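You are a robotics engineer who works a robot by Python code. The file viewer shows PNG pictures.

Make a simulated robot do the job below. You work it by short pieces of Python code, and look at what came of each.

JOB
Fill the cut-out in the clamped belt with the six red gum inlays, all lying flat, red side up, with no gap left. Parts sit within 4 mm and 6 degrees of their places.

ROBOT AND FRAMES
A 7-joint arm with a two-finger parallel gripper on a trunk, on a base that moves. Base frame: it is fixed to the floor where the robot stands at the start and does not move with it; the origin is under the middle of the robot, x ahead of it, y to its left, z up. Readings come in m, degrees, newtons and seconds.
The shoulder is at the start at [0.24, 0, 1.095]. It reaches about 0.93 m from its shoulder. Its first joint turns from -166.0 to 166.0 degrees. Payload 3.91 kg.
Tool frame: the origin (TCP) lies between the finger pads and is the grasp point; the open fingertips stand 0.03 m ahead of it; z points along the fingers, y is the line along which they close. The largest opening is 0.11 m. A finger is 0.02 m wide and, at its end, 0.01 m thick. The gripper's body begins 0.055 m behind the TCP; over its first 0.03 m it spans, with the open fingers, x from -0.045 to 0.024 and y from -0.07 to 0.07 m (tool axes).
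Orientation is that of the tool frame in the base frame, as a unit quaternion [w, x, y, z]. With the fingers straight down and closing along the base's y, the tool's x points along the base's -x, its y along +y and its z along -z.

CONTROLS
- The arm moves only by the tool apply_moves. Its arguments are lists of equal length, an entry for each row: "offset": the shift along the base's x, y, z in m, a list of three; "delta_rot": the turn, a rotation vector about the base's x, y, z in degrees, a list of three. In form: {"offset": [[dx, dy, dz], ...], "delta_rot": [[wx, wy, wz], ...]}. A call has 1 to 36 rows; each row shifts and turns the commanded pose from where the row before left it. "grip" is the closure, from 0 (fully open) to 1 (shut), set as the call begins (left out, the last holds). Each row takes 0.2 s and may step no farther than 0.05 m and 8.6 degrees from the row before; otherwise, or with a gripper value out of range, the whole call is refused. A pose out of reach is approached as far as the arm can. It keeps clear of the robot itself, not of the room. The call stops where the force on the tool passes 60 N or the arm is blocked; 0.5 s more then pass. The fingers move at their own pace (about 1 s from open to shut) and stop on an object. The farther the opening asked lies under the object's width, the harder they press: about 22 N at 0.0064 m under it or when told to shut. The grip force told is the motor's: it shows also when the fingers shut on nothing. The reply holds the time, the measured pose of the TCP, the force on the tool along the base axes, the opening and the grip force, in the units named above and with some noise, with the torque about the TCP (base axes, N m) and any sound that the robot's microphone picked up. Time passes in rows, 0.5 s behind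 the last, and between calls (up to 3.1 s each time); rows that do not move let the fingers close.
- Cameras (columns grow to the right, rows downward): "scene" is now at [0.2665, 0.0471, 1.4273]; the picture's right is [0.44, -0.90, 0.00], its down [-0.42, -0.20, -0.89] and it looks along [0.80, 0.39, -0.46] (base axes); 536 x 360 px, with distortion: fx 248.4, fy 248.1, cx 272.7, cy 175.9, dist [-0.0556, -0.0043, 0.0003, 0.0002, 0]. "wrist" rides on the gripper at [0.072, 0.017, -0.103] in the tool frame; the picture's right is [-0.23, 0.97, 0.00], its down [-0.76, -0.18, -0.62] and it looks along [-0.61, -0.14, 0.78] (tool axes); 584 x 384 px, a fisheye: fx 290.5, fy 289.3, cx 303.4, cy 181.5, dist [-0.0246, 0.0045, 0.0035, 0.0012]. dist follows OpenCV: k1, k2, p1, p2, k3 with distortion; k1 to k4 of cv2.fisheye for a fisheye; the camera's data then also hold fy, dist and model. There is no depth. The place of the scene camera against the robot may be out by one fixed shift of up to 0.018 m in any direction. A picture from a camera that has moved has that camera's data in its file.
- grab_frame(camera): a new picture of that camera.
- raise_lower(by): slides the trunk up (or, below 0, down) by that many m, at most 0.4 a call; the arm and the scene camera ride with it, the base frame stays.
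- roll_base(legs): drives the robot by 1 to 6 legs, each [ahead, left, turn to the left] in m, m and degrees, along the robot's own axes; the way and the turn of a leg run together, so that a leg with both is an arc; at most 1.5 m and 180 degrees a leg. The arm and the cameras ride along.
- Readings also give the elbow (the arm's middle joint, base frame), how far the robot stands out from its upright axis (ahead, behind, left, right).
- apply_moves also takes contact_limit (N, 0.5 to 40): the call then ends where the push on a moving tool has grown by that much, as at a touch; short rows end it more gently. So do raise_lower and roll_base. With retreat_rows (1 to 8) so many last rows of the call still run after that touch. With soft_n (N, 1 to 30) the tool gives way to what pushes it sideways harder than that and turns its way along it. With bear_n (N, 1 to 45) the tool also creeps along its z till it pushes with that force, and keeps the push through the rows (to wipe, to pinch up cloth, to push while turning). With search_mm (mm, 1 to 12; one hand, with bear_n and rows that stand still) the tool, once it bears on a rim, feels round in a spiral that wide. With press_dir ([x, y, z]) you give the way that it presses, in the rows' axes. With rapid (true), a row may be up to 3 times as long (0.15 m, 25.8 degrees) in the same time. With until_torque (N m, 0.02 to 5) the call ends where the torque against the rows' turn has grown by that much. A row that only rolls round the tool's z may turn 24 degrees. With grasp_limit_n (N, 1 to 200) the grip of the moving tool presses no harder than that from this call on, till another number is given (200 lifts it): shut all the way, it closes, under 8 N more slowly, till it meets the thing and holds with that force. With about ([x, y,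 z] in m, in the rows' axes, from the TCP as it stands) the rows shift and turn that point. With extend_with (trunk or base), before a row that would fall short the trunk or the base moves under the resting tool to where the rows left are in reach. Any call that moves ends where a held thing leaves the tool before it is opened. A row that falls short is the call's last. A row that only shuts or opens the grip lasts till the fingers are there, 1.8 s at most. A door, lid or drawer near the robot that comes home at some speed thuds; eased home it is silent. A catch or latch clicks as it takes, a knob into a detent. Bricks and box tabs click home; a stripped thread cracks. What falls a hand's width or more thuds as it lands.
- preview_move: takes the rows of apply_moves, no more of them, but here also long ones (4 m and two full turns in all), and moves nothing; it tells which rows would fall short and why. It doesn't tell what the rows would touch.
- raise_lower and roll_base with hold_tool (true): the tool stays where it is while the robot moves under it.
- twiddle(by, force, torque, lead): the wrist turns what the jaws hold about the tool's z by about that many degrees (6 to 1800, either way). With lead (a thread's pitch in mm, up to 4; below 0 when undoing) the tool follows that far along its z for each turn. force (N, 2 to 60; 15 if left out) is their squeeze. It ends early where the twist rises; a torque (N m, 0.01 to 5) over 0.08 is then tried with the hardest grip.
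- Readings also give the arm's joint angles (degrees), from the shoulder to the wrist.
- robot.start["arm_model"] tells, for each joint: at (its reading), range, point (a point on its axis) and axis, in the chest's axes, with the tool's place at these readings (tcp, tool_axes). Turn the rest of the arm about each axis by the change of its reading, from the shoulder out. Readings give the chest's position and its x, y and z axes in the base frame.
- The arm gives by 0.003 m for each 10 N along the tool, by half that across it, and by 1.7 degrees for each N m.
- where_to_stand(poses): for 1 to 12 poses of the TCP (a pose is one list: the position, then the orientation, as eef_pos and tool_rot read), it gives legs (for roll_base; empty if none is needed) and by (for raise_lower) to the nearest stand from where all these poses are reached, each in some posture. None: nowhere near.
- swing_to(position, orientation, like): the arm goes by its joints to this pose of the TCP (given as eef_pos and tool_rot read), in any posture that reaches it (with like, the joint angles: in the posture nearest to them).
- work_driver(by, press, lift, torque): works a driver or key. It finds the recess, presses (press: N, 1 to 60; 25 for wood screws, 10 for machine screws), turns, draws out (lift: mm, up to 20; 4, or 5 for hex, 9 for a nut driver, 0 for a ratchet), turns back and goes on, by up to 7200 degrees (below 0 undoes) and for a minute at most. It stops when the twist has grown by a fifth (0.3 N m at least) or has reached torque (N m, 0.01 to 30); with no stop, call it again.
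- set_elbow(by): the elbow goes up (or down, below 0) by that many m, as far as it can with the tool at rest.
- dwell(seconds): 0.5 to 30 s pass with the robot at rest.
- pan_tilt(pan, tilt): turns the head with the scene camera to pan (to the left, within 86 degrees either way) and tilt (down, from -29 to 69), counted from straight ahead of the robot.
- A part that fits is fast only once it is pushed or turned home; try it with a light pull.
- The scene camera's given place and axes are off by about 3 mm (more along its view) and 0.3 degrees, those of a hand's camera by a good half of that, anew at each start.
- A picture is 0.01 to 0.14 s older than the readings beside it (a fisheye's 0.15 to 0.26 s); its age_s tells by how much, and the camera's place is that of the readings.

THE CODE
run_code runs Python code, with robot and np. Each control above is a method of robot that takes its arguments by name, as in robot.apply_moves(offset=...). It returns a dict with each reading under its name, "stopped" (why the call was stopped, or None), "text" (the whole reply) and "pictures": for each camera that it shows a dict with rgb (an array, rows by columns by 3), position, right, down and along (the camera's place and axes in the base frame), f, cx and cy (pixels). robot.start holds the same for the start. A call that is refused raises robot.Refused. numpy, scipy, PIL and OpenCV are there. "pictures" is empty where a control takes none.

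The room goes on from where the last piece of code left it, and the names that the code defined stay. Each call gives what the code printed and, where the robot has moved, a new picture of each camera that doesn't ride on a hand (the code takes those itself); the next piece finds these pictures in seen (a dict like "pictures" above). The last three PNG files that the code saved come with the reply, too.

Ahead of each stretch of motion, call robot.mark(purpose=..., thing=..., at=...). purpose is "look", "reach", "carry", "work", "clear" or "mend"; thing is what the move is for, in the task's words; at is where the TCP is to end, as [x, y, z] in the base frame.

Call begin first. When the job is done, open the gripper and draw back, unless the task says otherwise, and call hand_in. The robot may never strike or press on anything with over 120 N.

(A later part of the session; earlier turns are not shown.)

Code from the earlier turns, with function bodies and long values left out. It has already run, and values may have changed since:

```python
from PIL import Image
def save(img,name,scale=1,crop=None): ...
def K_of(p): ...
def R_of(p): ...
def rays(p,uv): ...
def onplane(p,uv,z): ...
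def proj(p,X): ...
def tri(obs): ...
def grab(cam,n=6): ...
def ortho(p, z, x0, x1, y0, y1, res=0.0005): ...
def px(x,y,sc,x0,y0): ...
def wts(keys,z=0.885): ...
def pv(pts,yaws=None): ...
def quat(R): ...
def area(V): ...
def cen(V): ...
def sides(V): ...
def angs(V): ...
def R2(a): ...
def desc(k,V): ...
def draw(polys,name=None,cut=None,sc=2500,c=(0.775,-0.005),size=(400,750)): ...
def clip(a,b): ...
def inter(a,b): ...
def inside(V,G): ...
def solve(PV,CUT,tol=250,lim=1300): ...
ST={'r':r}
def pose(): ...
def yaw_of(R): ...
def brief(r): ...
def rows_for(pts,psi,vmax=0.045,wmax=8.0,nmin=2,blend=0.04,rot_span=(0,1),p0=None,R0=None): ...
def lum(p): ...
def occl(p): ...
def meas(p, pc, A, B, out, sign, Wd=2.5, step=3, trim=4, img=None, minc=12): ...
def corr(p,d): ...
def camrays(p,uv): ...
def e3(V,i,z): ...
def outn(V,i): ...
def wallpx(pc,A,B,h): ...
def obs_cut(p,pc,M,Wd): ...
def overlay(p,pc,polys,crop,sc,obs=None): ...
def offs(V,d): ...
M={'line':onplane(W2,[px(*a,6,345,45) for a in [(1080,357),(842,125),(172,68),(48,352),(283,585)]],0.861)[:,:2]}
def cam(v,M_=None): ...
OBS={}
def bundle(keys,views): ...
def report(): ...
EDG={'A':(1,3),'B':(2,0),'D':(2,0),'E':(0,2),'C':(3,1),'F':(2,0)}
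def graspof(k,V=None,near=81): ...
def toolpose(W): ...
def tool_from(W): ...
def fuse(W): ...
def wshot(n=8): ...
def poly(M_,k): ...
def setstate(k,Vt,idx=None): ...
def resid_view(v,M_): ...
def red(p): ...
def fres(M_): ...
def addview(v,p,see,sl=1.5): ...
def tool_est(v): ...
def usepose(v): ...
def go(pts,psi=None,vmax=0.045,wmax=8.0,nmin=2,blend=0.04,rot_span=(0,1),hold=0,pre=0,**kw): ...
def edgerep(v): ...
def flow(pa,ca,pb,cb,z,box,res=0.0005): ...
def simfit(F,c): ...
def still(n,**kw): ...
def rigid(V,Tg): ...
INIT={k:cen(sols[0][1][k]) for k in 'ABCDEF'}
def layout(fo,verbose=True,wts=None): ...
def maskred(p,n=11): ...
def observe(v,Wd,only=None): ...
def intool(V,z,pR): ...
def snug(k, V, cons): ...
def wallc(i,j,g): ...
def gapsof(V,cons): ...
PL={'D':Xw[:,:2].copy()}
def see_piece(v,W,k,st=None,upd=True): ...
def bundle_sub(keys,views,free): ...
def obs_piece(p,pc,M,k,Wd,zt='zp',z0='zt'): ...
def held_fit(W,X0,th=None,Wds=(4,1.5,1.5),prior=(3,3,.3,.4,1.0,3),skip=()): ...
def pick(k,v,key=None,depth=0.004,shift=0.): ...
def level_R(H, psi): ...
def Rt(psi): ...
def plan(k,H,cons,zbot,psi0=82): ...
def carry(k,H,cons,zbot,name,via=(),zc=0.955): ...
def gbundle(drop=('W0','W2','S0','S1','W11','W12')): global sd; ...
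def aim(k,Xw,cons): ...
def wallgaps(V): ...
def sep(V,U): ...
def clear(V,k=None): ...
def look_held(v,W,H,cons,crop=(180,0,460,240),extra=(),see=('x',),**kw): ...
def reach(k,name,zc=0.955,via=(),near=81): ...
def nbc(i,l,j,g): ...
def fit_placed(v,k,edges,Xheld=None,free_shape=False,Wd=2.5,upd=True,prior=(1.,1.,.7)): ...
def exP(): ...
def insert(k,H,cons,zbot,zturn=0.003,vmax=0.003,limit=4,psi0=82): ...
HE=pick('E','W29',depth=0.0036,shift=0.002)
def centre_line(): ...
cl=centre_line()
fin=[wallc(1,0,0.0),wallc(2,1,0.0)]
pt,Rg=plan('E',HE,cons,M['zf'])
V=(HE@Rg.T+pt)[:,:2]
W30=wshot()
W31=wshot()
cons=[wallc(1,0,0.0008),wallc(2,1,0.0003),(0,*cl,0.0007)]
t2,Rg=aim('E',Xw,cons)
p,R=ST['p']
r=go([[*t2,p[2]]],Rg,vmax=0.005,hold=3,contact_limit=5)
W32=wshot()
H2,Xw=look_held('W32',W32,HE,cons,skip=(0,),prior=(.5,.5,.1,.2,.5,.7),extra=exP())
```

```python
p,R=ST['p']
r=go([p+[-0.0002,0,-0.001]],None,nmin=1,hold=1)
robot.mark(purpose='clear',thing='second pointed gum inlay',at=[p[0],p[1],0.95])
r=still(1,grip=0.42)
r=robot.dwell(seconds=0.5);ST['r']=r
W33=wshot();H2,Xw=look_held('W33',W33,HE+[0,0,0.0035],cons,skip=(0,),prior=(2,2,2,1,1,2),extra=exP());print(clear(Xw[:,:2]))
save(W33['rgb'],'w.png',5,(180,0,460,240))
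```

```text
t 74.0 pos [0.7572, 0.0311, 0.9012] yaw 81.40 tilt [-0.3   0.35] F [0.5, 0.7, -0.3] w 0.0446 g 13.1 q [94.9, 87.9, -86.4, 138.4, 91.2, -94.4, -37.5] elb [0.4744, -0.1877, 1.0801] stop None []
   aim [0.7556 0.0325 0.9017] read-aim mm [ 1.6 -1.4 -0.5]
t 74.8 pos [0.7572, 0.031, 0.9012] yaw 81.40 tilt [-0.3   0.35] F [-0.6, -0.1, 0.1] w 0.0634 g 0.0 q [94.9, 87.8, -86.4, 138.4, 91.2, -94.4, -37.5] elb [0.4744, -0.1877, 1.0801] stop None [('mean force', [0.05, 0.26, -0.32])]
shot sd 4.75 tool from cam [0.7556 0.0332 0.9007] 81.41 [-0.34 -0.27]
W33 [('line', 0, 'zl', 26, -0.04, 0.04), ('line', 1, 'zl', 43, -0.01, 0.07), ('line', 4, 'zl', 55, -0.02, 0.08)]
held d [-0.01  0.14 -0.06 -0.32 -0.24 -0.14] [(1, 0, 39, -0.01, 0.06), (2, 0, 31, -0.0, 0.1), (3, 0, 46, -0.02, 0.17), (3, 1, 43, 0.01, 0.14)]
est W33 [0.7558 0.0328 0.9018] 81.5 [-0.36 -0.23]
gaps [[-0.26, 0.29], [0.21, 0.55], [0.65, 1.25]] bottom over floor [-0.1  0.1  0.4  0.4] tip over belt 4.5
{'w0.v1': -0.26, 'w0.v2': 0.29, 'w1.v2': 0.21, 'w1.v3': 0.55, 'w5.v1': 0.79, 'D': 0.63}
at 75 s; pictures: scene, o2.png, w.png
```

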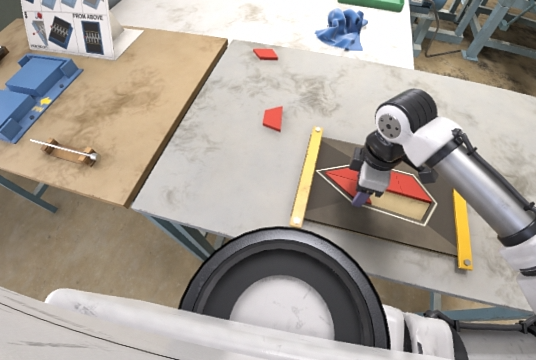

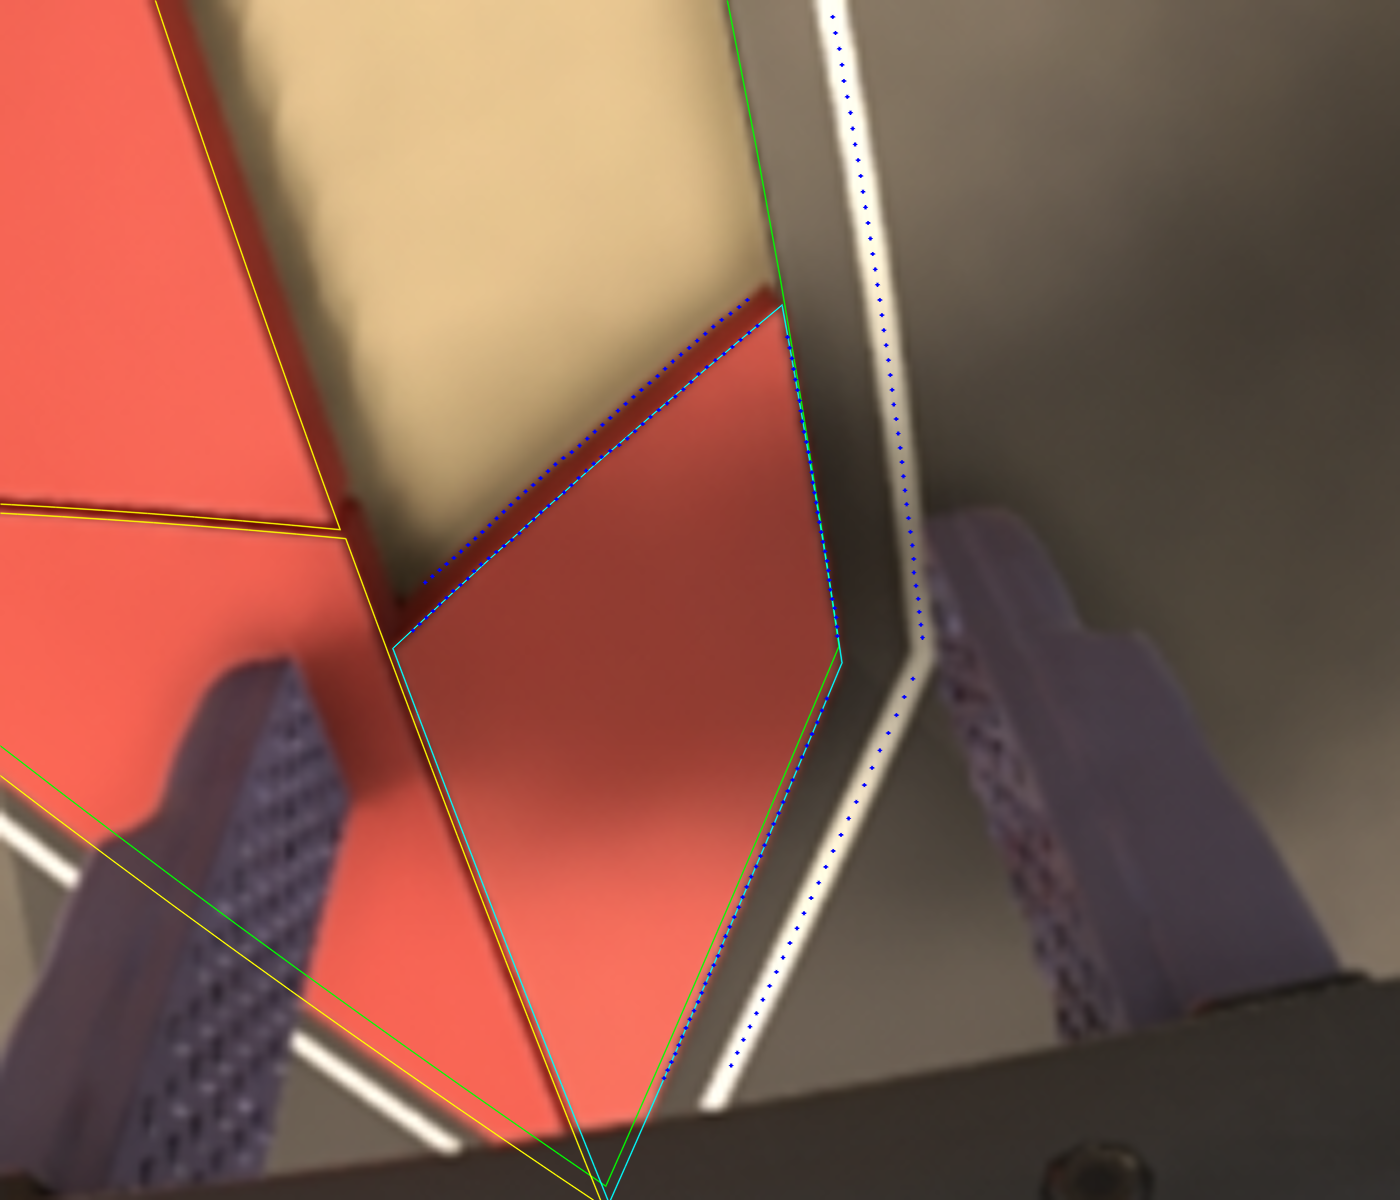

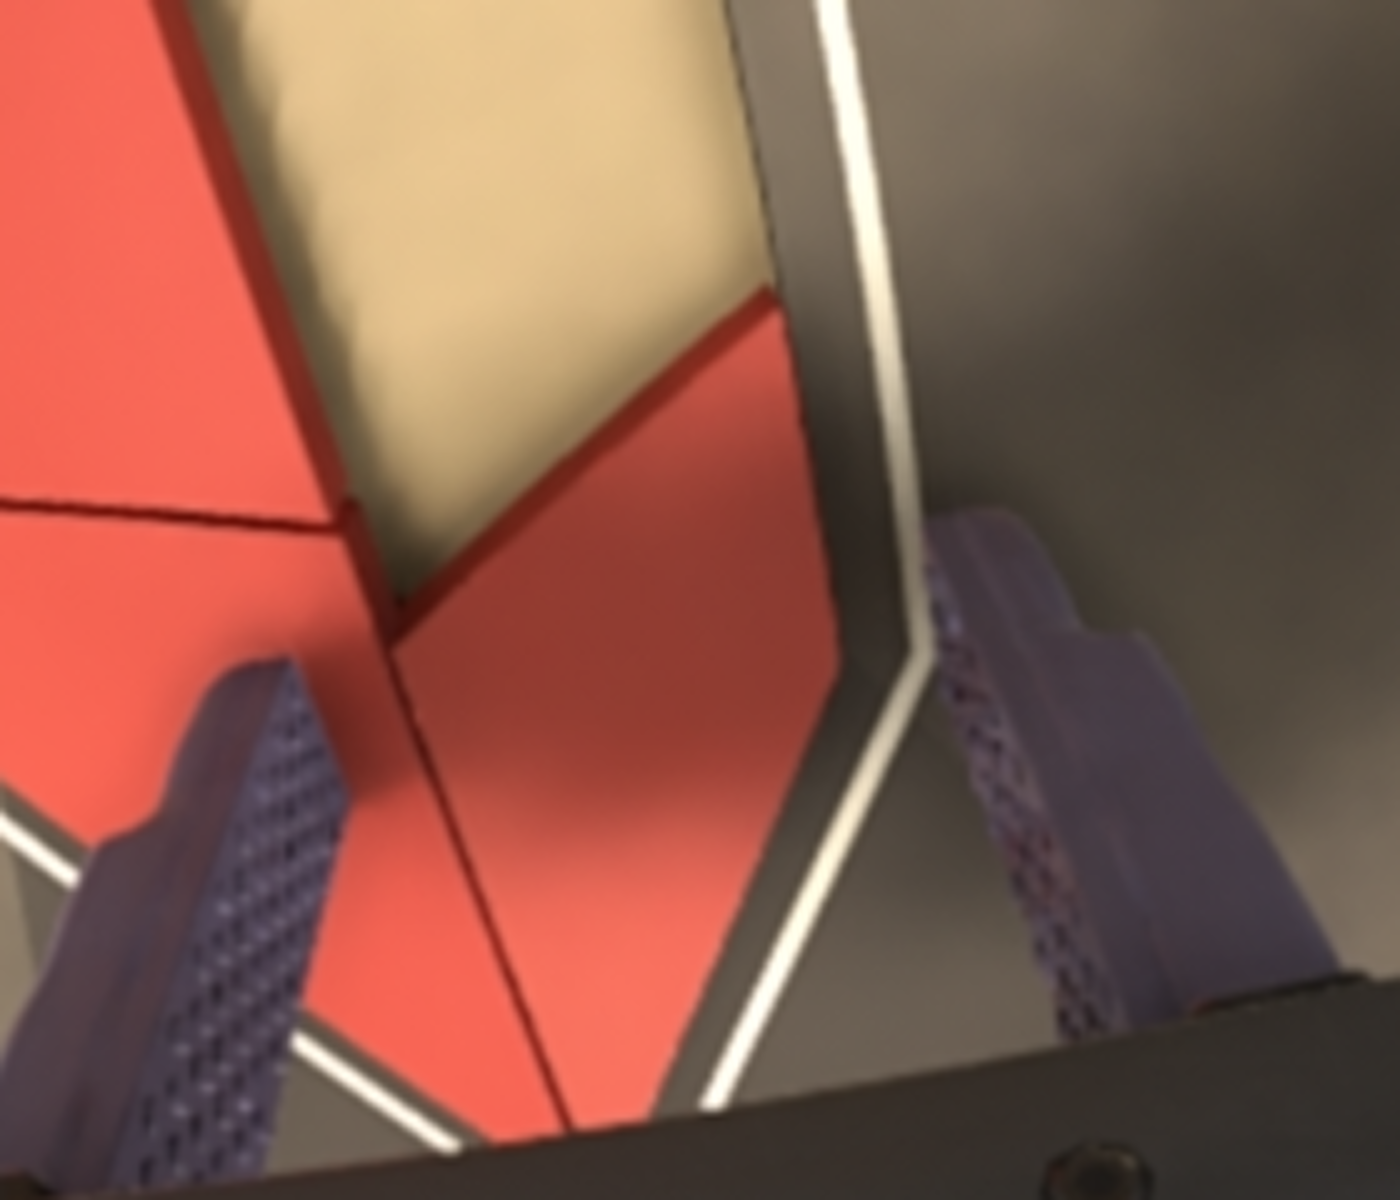

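```python
PL['E']=Xw[:,:2].copy()
fit_placed('W33','B',(0,2),None,upd=False);fit_placed('W33','D',(0,1,2,3),None,upd=False)
EDG['F']=(0,2)
g,psi,w,_=graspof('F');print(g,psi,w)
p,R=ST['p'];zg=M['zp']+0.03-0.0036
robot.mark(purpose='reach',thing='parallelogram gum inlay',at=[*g,zg])
r=go([[p[0],p[1],0.945],[g[0]-0.10,g[1]-0.001,0.94]],psi,blend=0.035,rot_span=(0.2,0.9))
r=robot.roll_base(legs=[[0.10,0,0]]);ST['r']=r;brief(r);print(r['robot x, y, heading']);ST['p']=pose()
r=go([[*g,zg+0.022]],psi,vmax=0.015,hold=3)
W34=wshot();save(W34['rgb'],'w.png',2)
Image.fromarray(overlay(W34,corr(W34,M['dw']),[(M['F'],M['zp'],(0,255,0))],(170,0,450,240),4)).save('o2.png')
```

```text
placed B [ 0.53 -0.08 -0.06] [(0, 23, 0.49, 0.57, -0.01), (2, 52, -0.61, -0.55, -0.02)]
placed D [ 0.76 -0.37 -0.62] [(0, 24, 0.33, 0.57, -0.02), (1, 27, 0.55, 1.22, 0.1), (2, 52, -1.16, -0.37, 0.03), (3, 44, 0.06, 0.34, 0.06)]
[1.23042402 0.34131032] 96.5934672988302 0.04484916535917294
t 78.7 pos [1.1315, 0.3411, 0.94] yaw 96.16 tilt [ 0.25 -0.07] F [0.3, 0.2, 0.2] w 0.0634 g 0.0 q [10.1, 93.5, -86.8, 47.8, 90.6, -94.5, -58.0] elb [0.8268, 0.1462, 1.1198] stop None []
   aim [1.1304 0.3403 0.94  ] read-aim mm [1.1 0.8 0. ]
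t 80.3 pos [1.2303, 0.3427, 0.9405] yaw 96.65 tilt [ 0.26 -0.23] F [-0.1, 0.0, 1.5] w 0.0634 g 0.1 q [10.2, 93.5, -86.8, 48.0, 90.5, -94.4, -58.2] elb [0.9254, 0.1459, 1.1168] stop None []
[0.326, 0.1678, 0.3]
t 81.4 pos [1.2325, 0.3411, 0.9098] yaw 96.65 tilt [ 0.26 -0.23] F [-0.3, -0.3, -0.2] w 0.0634 g 0.1 q [10.7, 90.9, -87.1, 48.5, 88.9, -92.5, -58.2] elb [0.927, 0.1425, 1.0992] stop None [('mean force', [0.06, 0.25, -0.44])]
   aim [1.2304 0.3413 0.9112] read-aim mm [ 2.1 -0.2 -1.4]
shot sd 2.90 tool from cam [1.2316 0.3416 0.9112] 96.54 [0.22 0.17]
at 81 s; pictures: scene, w.png, o2.png
```

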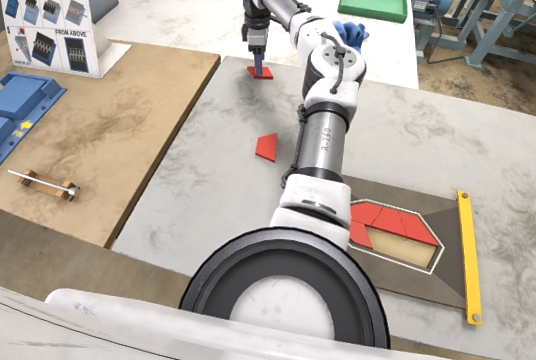

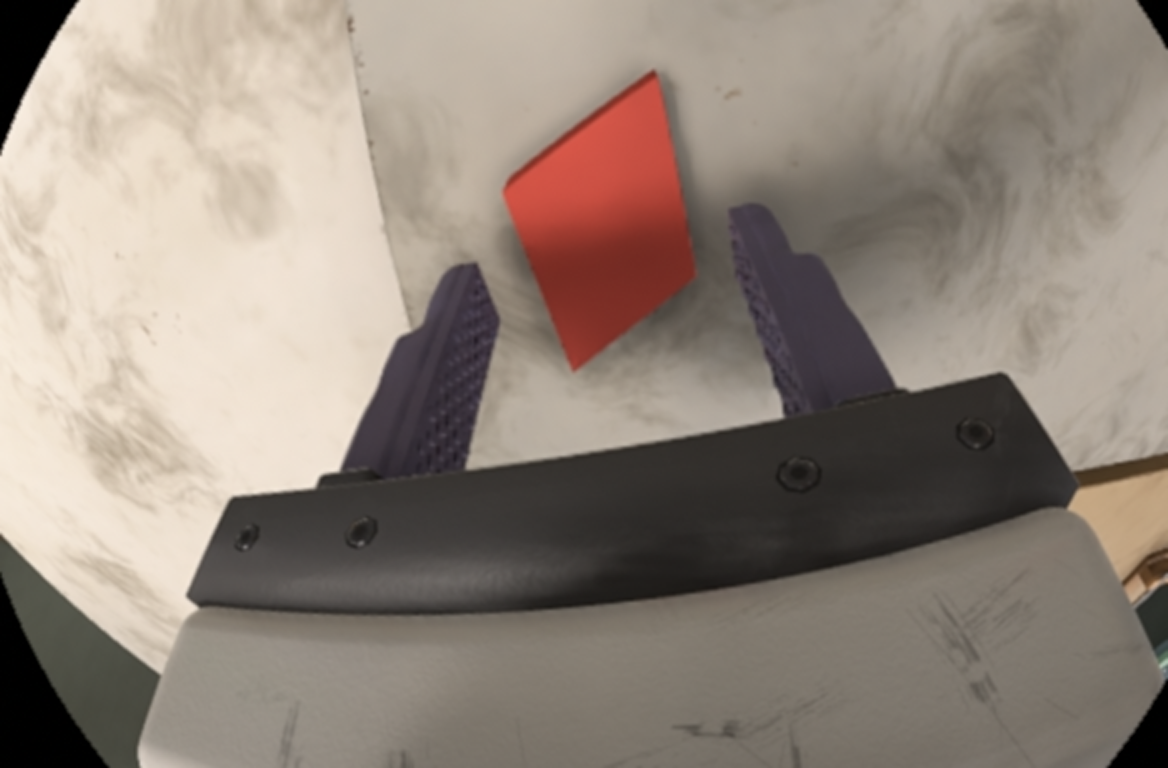

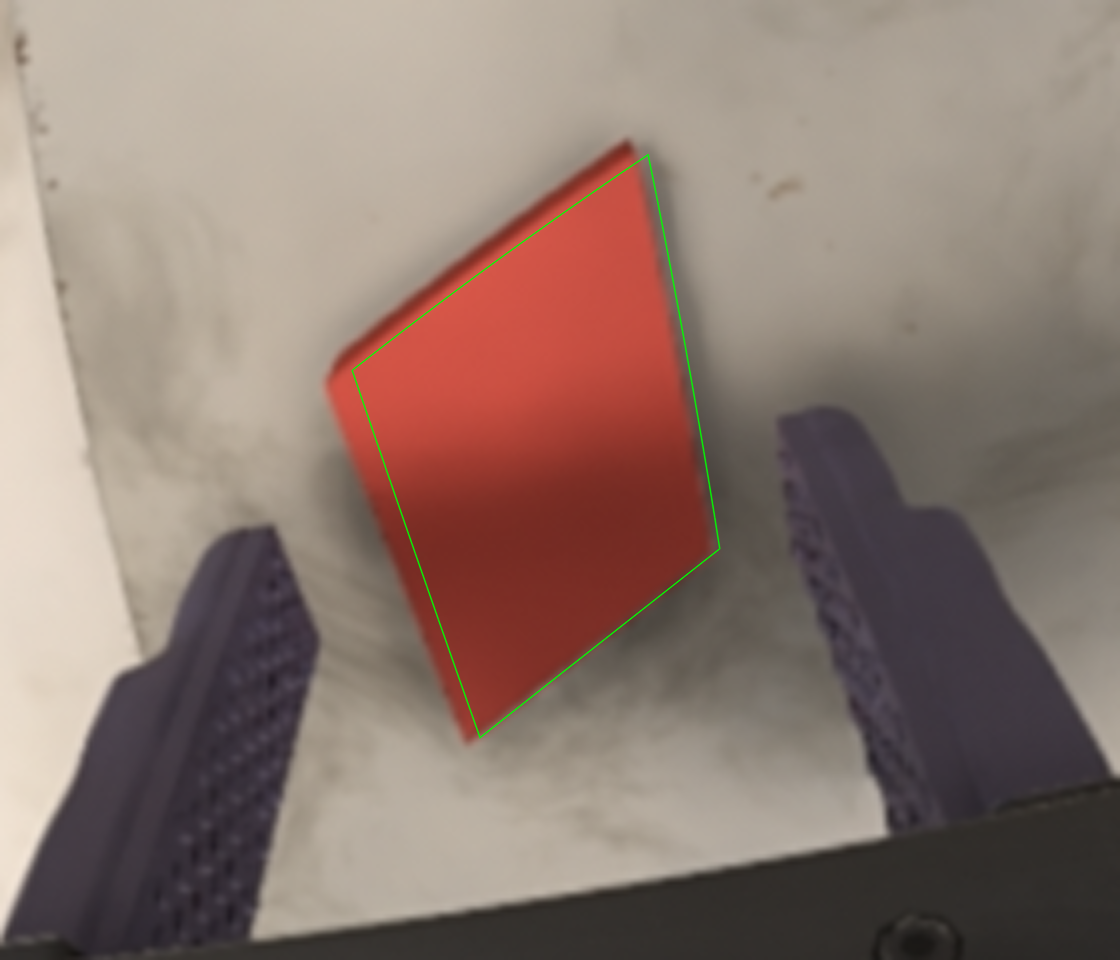

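```python
M['F']=onplane(corr(W34,M['dw']),[px(*a,4,170,0) for a in [(327,381),(469,744),(711,549),(636,156)]],M['zp'])[:,:2]
for v in ('S0','S1','S2','S5'): OBS[v]=[o for o in OBS[v] if o[0]!='F']
see_piece('W34',W34,'F')
for fo in (2,0):
    V=(M['F']-cen(M['F']))@R2(-15 if fo==2 else 165).T+INIT['F']
    cs=[wallc(fo,1,0.0005),((fo+2)%4,*cl,0.0005),nbc((fo+3)%4,'E',3,0.0005)]
    V=snug('F',V,cs);print(fo,gapsof(V,cs))
    VC=snug('C',(M['C']-cen(M['C']))@R2(76).T+INIT['C'],[wallc(1,1,0),wallc(2,2,0)]);print('to C',(VC[[0,1]]-V[(fo+1)%4])@outn(V,(fo+1)%4)[:2]*1e3)
```

```text
W34 [('F', 0, 'zp', 42, -0.0, 0.08), ('F', 1, 'zp', 34, 0.0, 0.08), ('F', 2, 'zp', 45, 0.0, 0.11), ('F', 3, 'zt', 40, 0.0, 0.13)]
F 3062 [67.  53.7 61.6 53.4] [112.9  60.9 121.3  64.9]
est W34 [1.232  0.3414 0.9105] 96.59 [0.22 0.22]
[2.18636868e-06 7.24161111e-06 3.42569263e-06] (array([1.23288077, 0.3422181 ]), np.float64(97.56602166283164), np.float64(0.04760976412558926), (np.float64(0.03993068413346976), np.float64(0.0)))
snug resid [-0.13  0.09 -0.13  0.09  0.25 -0.25]
2 [[0.37, 0.59], [0.37, 0.59], [0.75, 0.25]]
snug resid [ 0.13 -0.13 -0.11  0.11]
to C [1.60153624 1.94449507]
snug resid [-1.89  2.44  0.64 -0.11  2.54 -2.57]
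0 [[-1.39, 2.94], [1.14, 0.39], [3.04, -2.07]]
snug resid [ 0.13 -0.13 -0.11  0.11]
to C [ 4.12965748 -2.50530782]
at 81 s; pictures: o2.png
```

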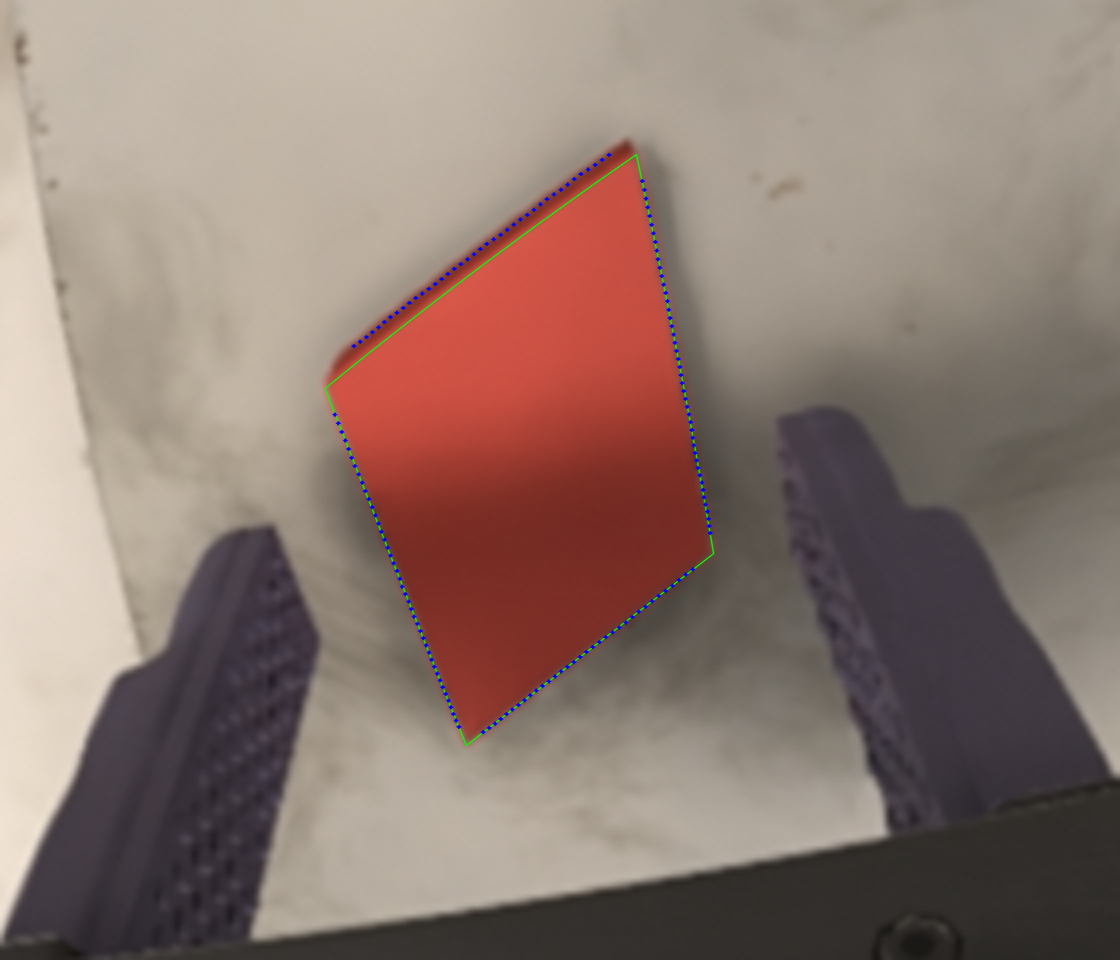

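```python
HF=pick('F','W35',depth=0.0036)
assert ST['r']['gripper_width']>0.04
cons=[wallc(2,1,0.0012),(0,*cl,0.0012),nbc(1,'E',3,0.037)]
pt,Rg=plan('F',HF,cons,M['zf']+0.014);V=(HF@Rg.T+pt)[:,:2];print('entry',clear(V))
p,R=ST['p']
robot.mark(purpose='carry',thing='parallelogram gum inlay',at=[0.749,-0.012,0.902])
r=go([[p[0],p[1],0.945],[1.10,0.19,0.945]],90,vmax=0.04,blend=0.035,rot_span=(0.3,1))
r=robot.roll_base(legs=[[-0.11,0,0]]);ST['r']=r;brief(r);print(r['robot x, y, heading']);ST['p']=pose()
assert r['gripper_width']>0.04
r=go([[pt[0],pt[1],0.945],pt+[0,0,0.001]],Rg,vmax=0.04,blend=0.035,rot_span=(0,0.8),hold=3)
W36=wshot();SLK=3
addview('W36',W36,['x'],6)
Image.fromarray(overlay(W36,cam('W36'),[(M['line'],M['zl'],(0,255,0))],(100,0,500,240),3)).save('o3.png')
```

```text
t 82.2 pos [1.2331, 0.3428, 0.8882] yaw 97.38 tilt [-0.17  0.15] F [0.2, -0.4, 1.0] w 0.0634 g 0.0 q [9.9, 89.2, -87.6, 47.4, 87.7, -91.4, -59.4] elb [0.9281, 0.148, 1.087] stop None []
   aim [1.2329 0.3422 0.8892] read-aim mm [ 0.2  0.6 -1. ]
t 83.4 pos [1.233, 0.343, 0.8885] yaw 97.38 tilt [-0.17  0.15] F [-0.1, 0.0, 0.2] w 0.0465 g 14.0 q [9.9, 89.2, -87.5, 47.4, 87.6, -91.4, -59.3] elb [0.9281, 0.148, 1.087] stop None [('mean force', [0.01, -0.08, -0.14])]
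shot sd 1.20 tool from cam [1.2347 0.3437 0.8896] 97.48 [-0.06 -0.13]
W35 [('F@g', 0, 'zp', 27, -0.03, 0.09), ('F@g', 1, 'zp', 38, 0.05, 0.07), ('F@g', 2, 'zp', 27, -0.05, 0.17), ('F@g', 3, 'zp', 50, 0.19, 0.11), ('F@g', 3, 'zt', 47, -0.16, 0.1)]
F 3071 [67.2 53.6 61.8 53.4] [112.8  60.9 121.3  65. ]
est W35 [1.2339 0.3432 0.8889] 97.43 [-0.08 -0.19]
[-0.000246   -0.07206656  0.09106347] (array([1.23404819, 0.34151702]), np.float64(97.72905074044843), np.float64(0.04760282238420088), (np.float64(0.04019858791906014), np.float64(0.0)))
depth [3.9 4.1 3.9 3.7] [[0.0229, -0.0243], [-0.0443, -0.0227], [-0.0171, 0.0235], [0.0448, 0.0244]]
snug resid [ 0.02  0.17 -0.    0.18  0.28 -0.29]
plan [ 0.7409 -0.0608  0.9111] 80.86
entry {'w1.v2': 1.22, 'w1.v3': 1.37, 'A': 1.19, 'B': 1.39}
t 85.6 pos [1.0983, 0.1897, 0.9452] yaw 90.00 tilt [0.   0.16] F [0.2, -0.2, -0.6] w 0.0465 g 14.4 q [46.5, 93.1, -83.9, 95.6, 93.7, -96.1, -40.2] elb [0.8431, -0.0619, 1.1112] stop None []
   aim [1.1   0.19  0.945] read-aim mm [-1.7 -0.3  0.2]
t 87.2 pos [0.9876, 0.1888, 0.9448] yaw 90.32 tilt [-0.24  0.24] F [-0.2, -0.4, 0.6] w 0.0465 g 14.4 q [46.5, 93.0, -83.9, 95.5, 93.7, -96.1, -40.2] elb [0.7326, -0.0609, 1.1117] stop None []
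[0.213, 0.173, 0.5]
t 90.3 pos [0.7379, -0.0625, 0.913] yaw 80.92 tilt [-0.07  0.09] F [-0.6, 0.2, -0.1] w 0.0465 g 14.2 q [104.8, 89.3, -84.9, 130.0, 92.7, -94.4, -55.1] elb [0.3995, -0.1865, 1.0896] stop None [('mean force', [-0.24, 0.06, -0.37])]
   aim [ 0.7409 -0.0608  0.9121] read-aim mm [-3.  -1.7  0.9]
shot sd 1.45 tool from cam [ 0.7386 -0.0616  0.9134] 80.82 [ 0.   -0.09]
at 90 s; pictures: scene, o2.png, o3.png
```

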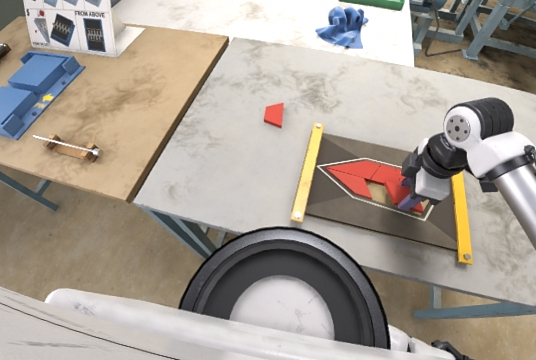

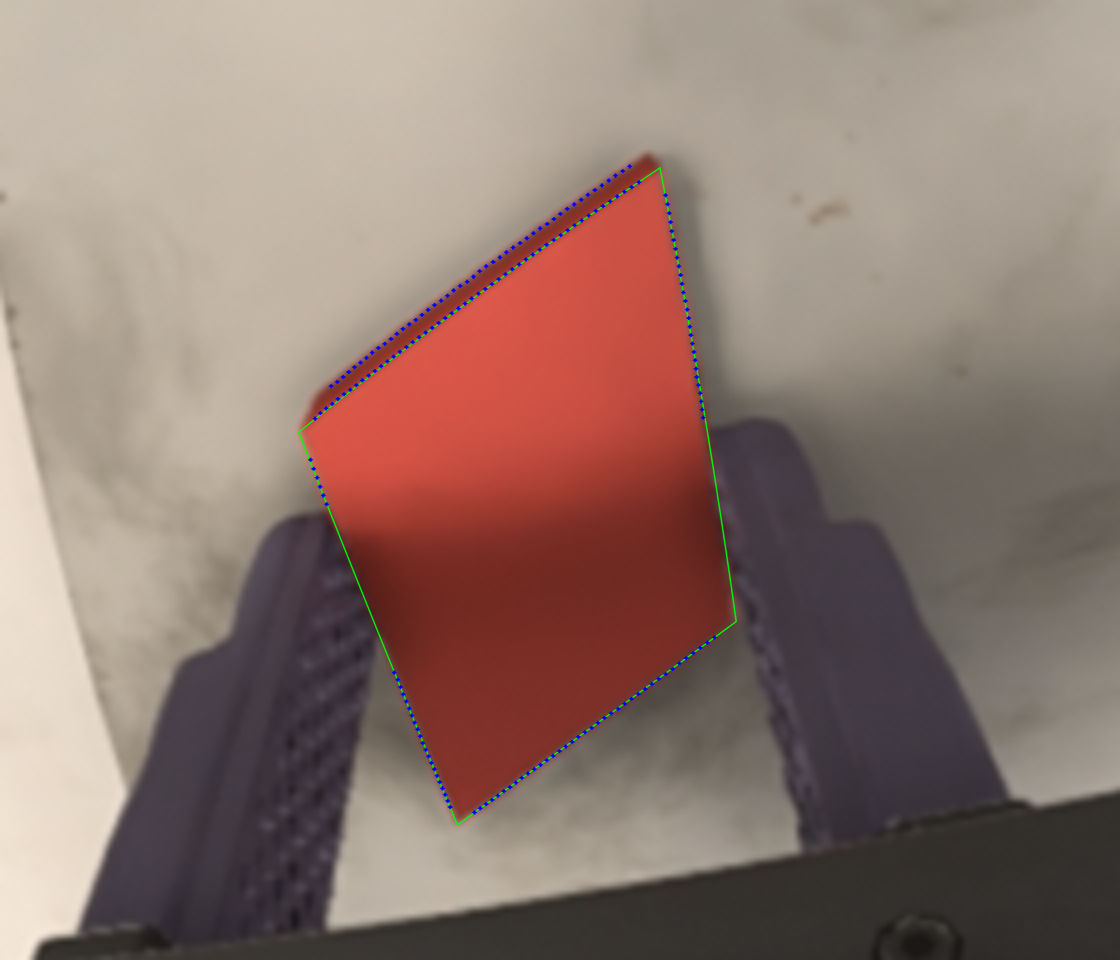

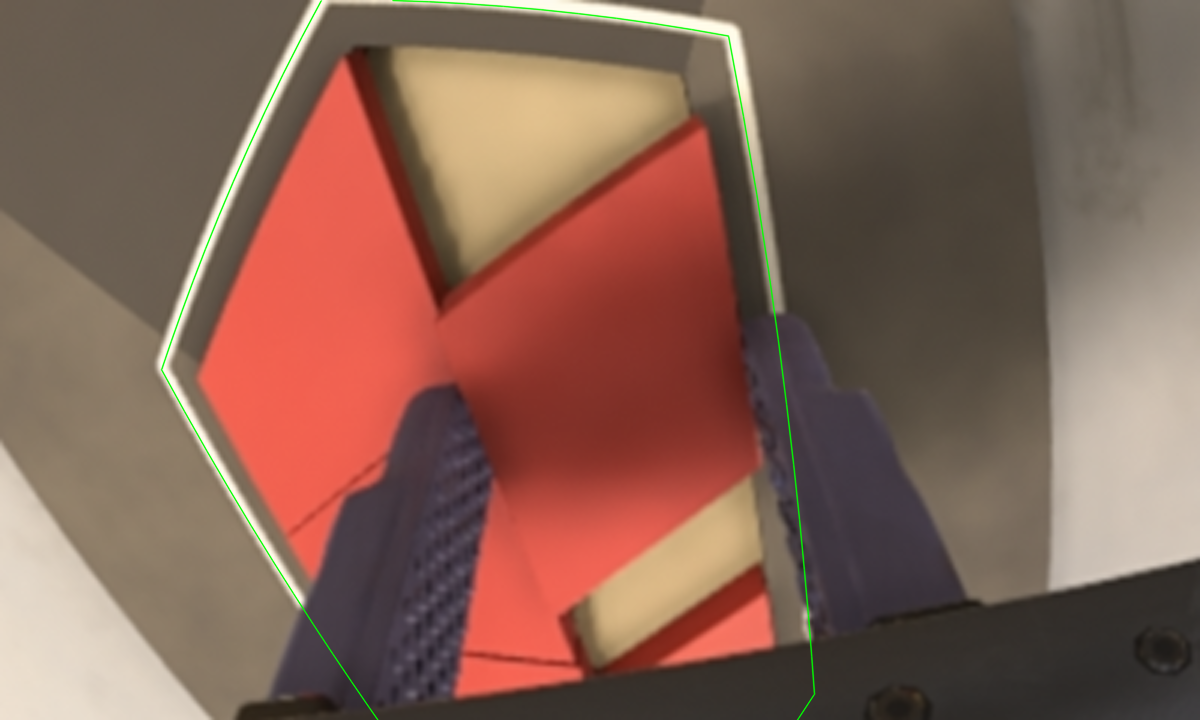

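```python
PR=(.5,.5,.1,.2,.5,.7)
H2,Xw=look_held('W36',W36,HF,cons,skip=(0,),prior=PR,extra=exP());print(clear(Xw[:,:2]))
fit_placed('W36','A',(1,2,3),Xw,upd=False);fit_placed('W36','E',(3,),Xw,upd=False)
cons=[wallc(2,1,0.0013),(0,*cl,0.0013),nbc(1,'E',3,0.037)]
r=insert('F',H2,cons,M['zb']+0.0015,0.002)
W37=wshot();H2,Xw=look_held('W37',W37,HF,cons,skip=(0,),prior=PR,extra=exP());print(r['wrist_torque'],clear(Xw[:,:2]))
```

```text
W36 [('line', 1, 'zl', 24, 0.01, 0.05), ('line', 2, 'zl', 15, 0.01, 0.04), ('cut', 2, 'zb', 31, 0.03, 0.08), ('line', 3, 'zl', 42, -0.02, 0.04), ('line', 4, 'zl', 25, 0.03, 0.04)]
held d [ 0.05 -0.03 -0.    0.06 -0.4   0.12] [(1, 0, 38, -0.0, 0.19), (2, 0, 44, 0.03, 0.36), (3, 0, 50, 0.04, 0.12), (3, 1, 47, -0.02, 0.2)]
est W36 [ 0.7389 -0.0615  0.9131] 80.88 [-0.01 -0.06]
gaps [[-0.6, -0.55], [3.12, 3.19], [37.25, 36.59]] bottom over floor [15.9 16.5 16.1 15.5] tip over belt 15.8
{'w1.v2': -0.6, 'w1.v3': -0.55, 'w2.v3': 5.01, 'A': 3.11, 'B': 3.28}
placed A [ 0.52 -0.85 -0.05] [(1, 35, -0.46, -0.58, 0.08), (2, 53, 1.18, 0.81, 0.02), (3, 24, 0.72, 0.67, 0.08)]
placed E [-0.2   0.51 -0.19] [(3, 12, -0.7, -0.62, -0.01)]
snug resid [-0.1   0.1  -0.12  0.12  0.26 -0.26]
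plan [ 0.741  -0.0606  0.9059] 81.03
shift [ 2.11  0.9  -7.16] [-0.48  0.25  0.14] {'w1.v2': 1.2, 'w1.v3': 1.4, 'A': 1.18, 'B': 1.39}
t 91.9 pos [0.7415, -0.0603, 0.9055] yaw 80.75 tilt [-0.61  0.54] F [0.0, 0.0, -0.8] w 0.0465 g 14.3 q [103.8, 89.1, -86.0, 129.9, 91.5, -94.3, -54.3] elb [0.4053, -0.1856, 1.0867] stop None [('mean force', [0.08, -0.1, -0.43])]
   aim [ 0.741  -0.0606  0.9059] read-aim mm [ 0.5  0.3 -0.4]
shot sd 1.19 tool from cam [ 0.7423 -0.0601  0.907 ] 80.82 [-0.35 -0.66]
W37 [('line', 1, 'zl', 25, -0.0, 0.07), ('line', 2, 'zl', 6, -0.05, 0.05), ('cut', 2, 'zb', 32, 0.08, 0.08), ('line', 3, 'zl', 43, -0.02, 0.06), ('line', 4, 'zl', 25, 0.03, 0.09)]
held d [ 0.11  0.11 -0.    0.06 -0.37  0.12] [(1, 0, 38, -0.04, 0.22), (2, 0, 35, -0.02, 0.2), (3, 0, 50, 0.02, 0.08), (3, 1, 47, -0.04, 0.21)]
est W37 [ 0.7422 -0.0596  0.9062] 80.84 [-0.44 -0.61]
gaps [[2.07, 2.08], [0.4, 0.42], [36.93, 36.24]] bottom over floor [9.1 9.  9.2 9.3] tip over belt 8.9
[0.01, -0.01, -0.04] {'w1.v2': 2.07, 'w1.v3': 2.08, 'A': 0.4, 'B': 0.54}
at 92 s; pictures: scene, o2.png
```

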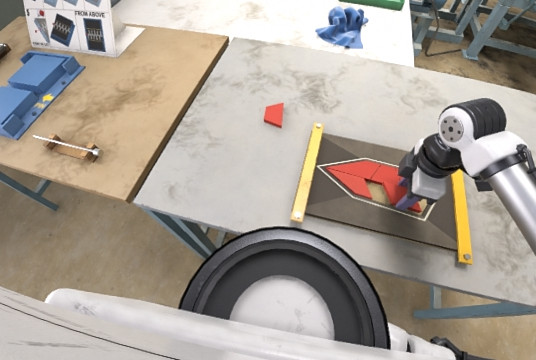

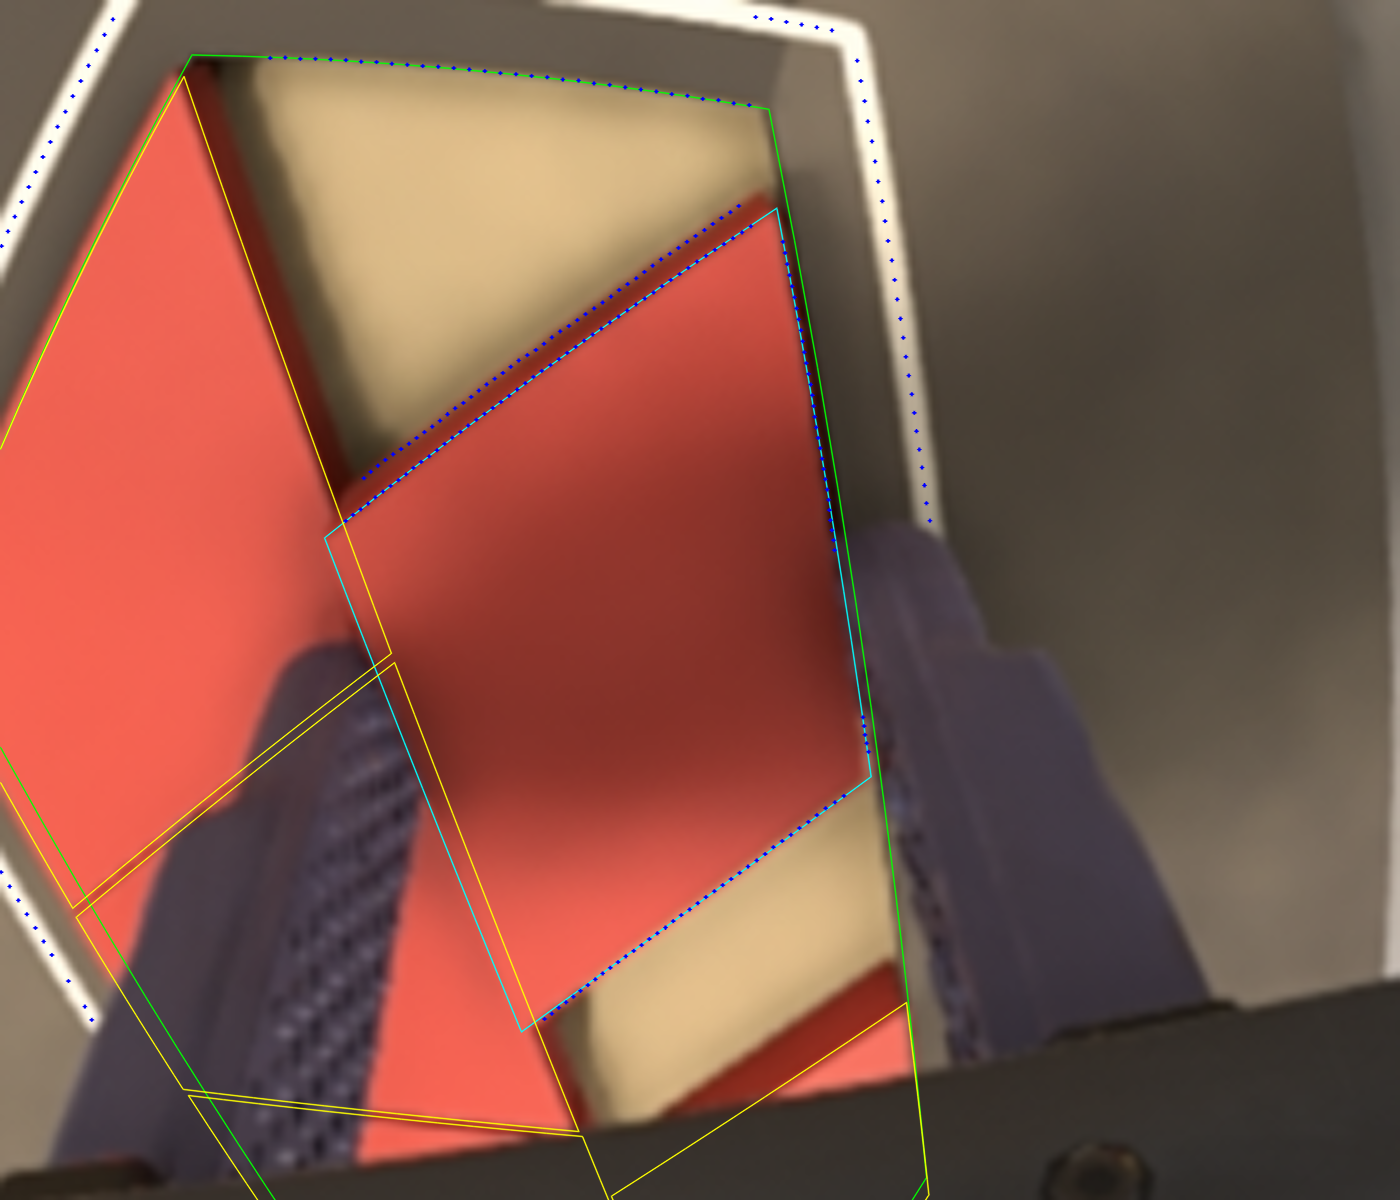

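```python
t1,Rg=aim('F',Xw,[wallc(2,1,0.0012),(0,*cl,0.0013),nbc(1,'E',3,0.036)])
cons=[wallc(2,1,0.0003),(0,*cl,0.0007),nbc(1,'E',3,0.0006)]
t2,Rg=aim('F',Xw,cons);p,R=ST['p'];zd=M['zb']+0.03+0.0052
r=go([[*t1,zd],[*t2,zd]],Rg,vmax=0.004,blend=0.002,rot_span=(0,0.4),hold=3,contact_limit=5)
W38=wshot();H2,Xw=look_held('W38',W38,HF,cons,skip=(0,1),prior=PR,extra=exP());print(r['wrist_torque'],clear(Xw[:,:2]))
```

```text
snug resid [-0.06  0.12 -0.08  0.14  0.27 -0.27]
shift mm [-0.86  0.24] turn 0.17
snug resid [-0.11  0.09 -0.13  0.11  0.26 -0.26]
shift mm [ 5.43 40.93] turn 0.19
t 95.5 pos [0.7467, -0.0198, 0.9013] yaw 80.75 tilt [-0.62  0.38] F [1.5, 0.3, -0.6] w 0.0465 g 14.3 q [100.1, 89.4, -86.6, 133.4, 91.5, -93.5, -46.9] elb [0.4307, -0.1902, 1.0897] stop None [('mean force', [1.33, -0.46, -0.43])]
   aim [ 0.7476 -0.0187  0.9025] read-aim mm [-0.9 -1.1 -1.2]
shot sd 1.59 tool from cam [ 0.7467 -0.0189  0.9032] 80.81 [-0.23 -0.59]
W38 [('line', 1, 'zl', 26, 0.02, 0.06), ('line', 3, 'zl', 23, -0.02, 0.03), ('line', 4, 'zl', 52, 0.03, 0.1)]
held d [ 0.09  0.    0.   -0.02 -0.26  0.17] [(2, 0, 38, 0.03, 0.22), (3, 0, 50, 0.04, 0.11), (3, 1, 47, -0.08, 0.08)]
est W38 [ 0.7469 -0.0199  0.9019] 80.81 [-0.3  -0.67]
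gaps [[-0.03, -0.12], [1.02, 0.94], [2.08, 1.3]] bottom over floor [4.9 4.6 4.8 5.1] tip over belt 4.6
[0.03, -0.05, -0.01] {'w1.v2': -0.03, 'w1.v3': -0.12, 'D': 0.93, 'B': 1.18, 'E': 1.32}
at 96 s; pictures: scene, o2.png
```

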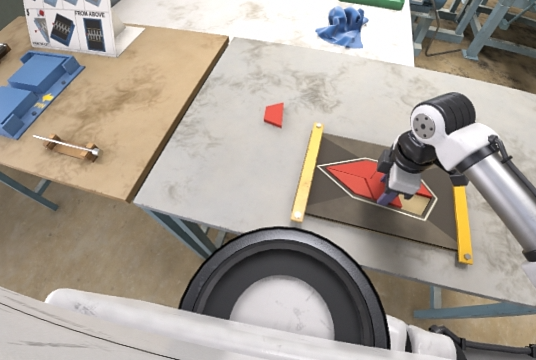

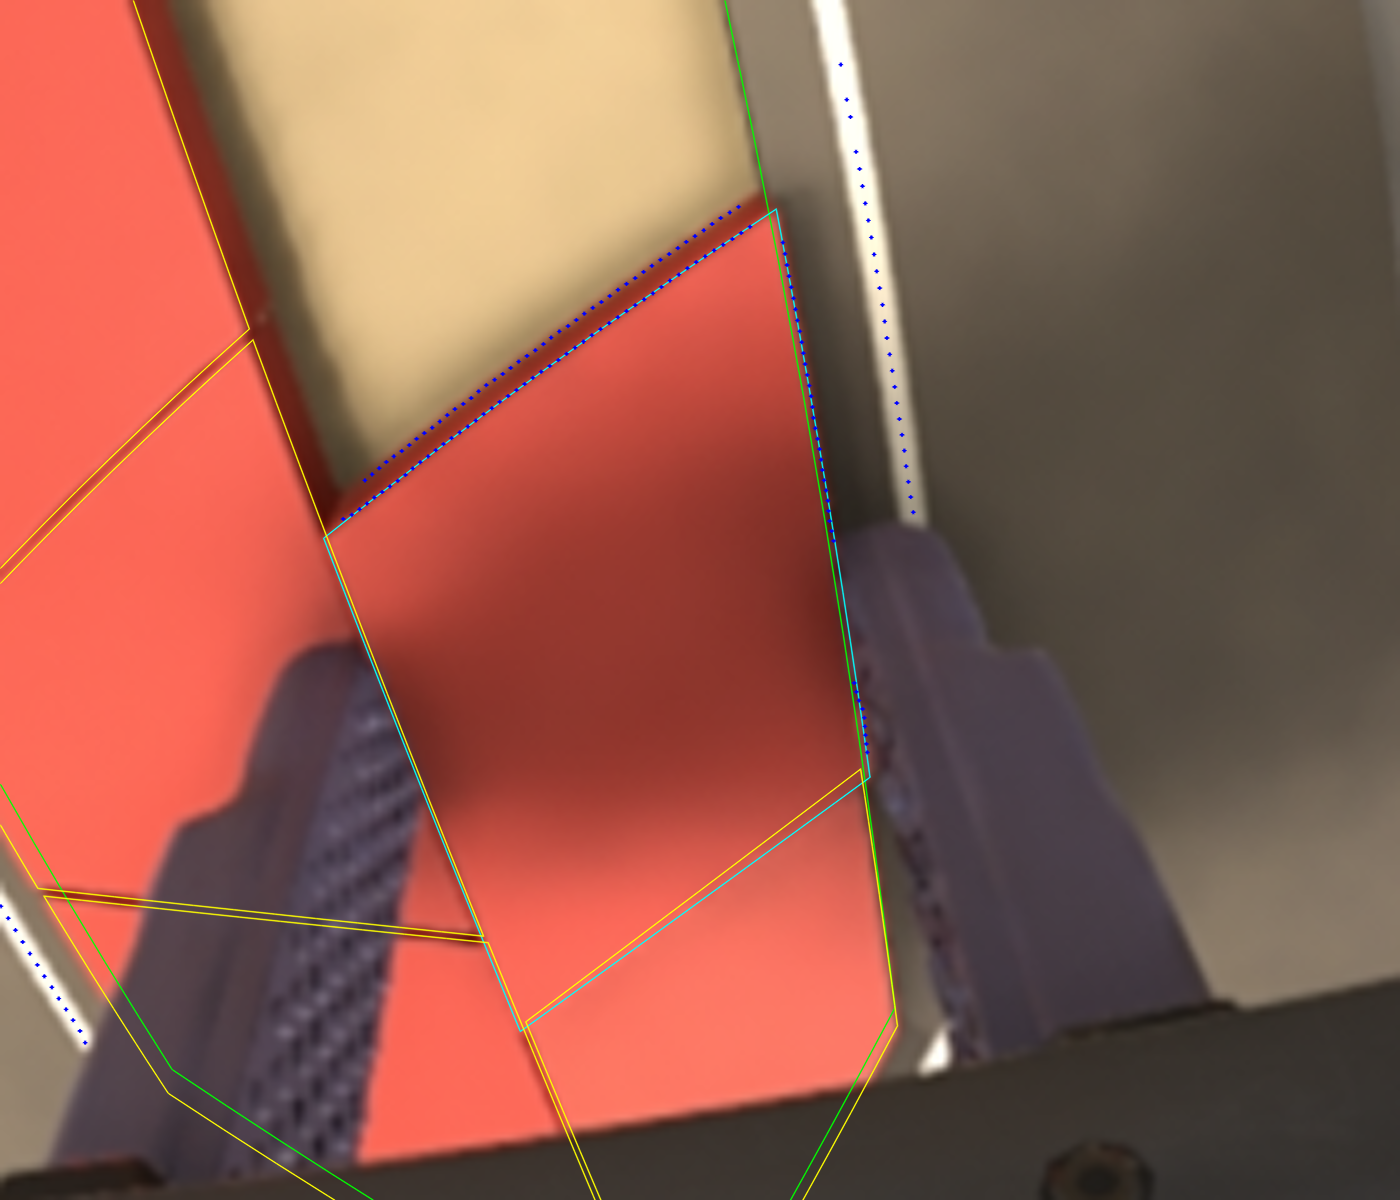

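```python
p,R=ST['p']
r=go([p+[0.0008,0.0018,0]],None,vmax=0.001,hold=3)
W39=wshot();H2,Xw=look_held('W39',W39,HF,cons,skip=(0,1),prior=PR,extra=exP());print(r['wrist_torque'],clear(Xw[:,:2]))
```

```text
t 96.6 pos [0.7485, -0.0177, 0.9021] yaw 80.75 tilt [-0.61  0.54] F [-0.6, 0.5, -0.4] w 0.0465 g 14.7 q [99.7, 89.4, -86.6, 133.5, 91.6, -93.6, -46.5] elb [0.4336, -0.1893, 1.086] stop None [('mean force', [0.2, -0.16, -0.53])]
   aim [ 0.7477 -0.0181  0.9019] read-aim mm [0.8 0.4 0.2]
shot sd 5.94 tool from cam [ 0.7498 -0.0167  0.9028] 80.8 [-0.26 -0.66]
W39 [('line', 1, 'zl', 31, -0.02, 0.07), ('line', 3, 'zl', 22, -0.02, 0.02), ('line', 4, 'zl', 54, 0.07, 0.2)]
held d [ 0.09 -0.02  0.   -0.02 -0.24  0.21] [(2, 0, 39, 0.03, 0.2), (3, 0, 50, 0.03, 0.07), (3, 1, 47, -0.08, 0.11)]
est W39 [ 0.7476 -0.0175  0.9021] 80.83 [-0.5  -0.68]
gaps [[0.21, 0.11], [0.7, 0.61], [0.11, -0.68]] bottom over floor [5.  4.6 5.  5.4] tip over belt 4.8
[-0.01, -0.02, 0.03] {'w1.v2': 0.21, 'w1.v3': 0.11, 'D': 0.59, 'B': 0.86, 'E': -0.68}
at 97 s; pictures: scene, o2.png
```

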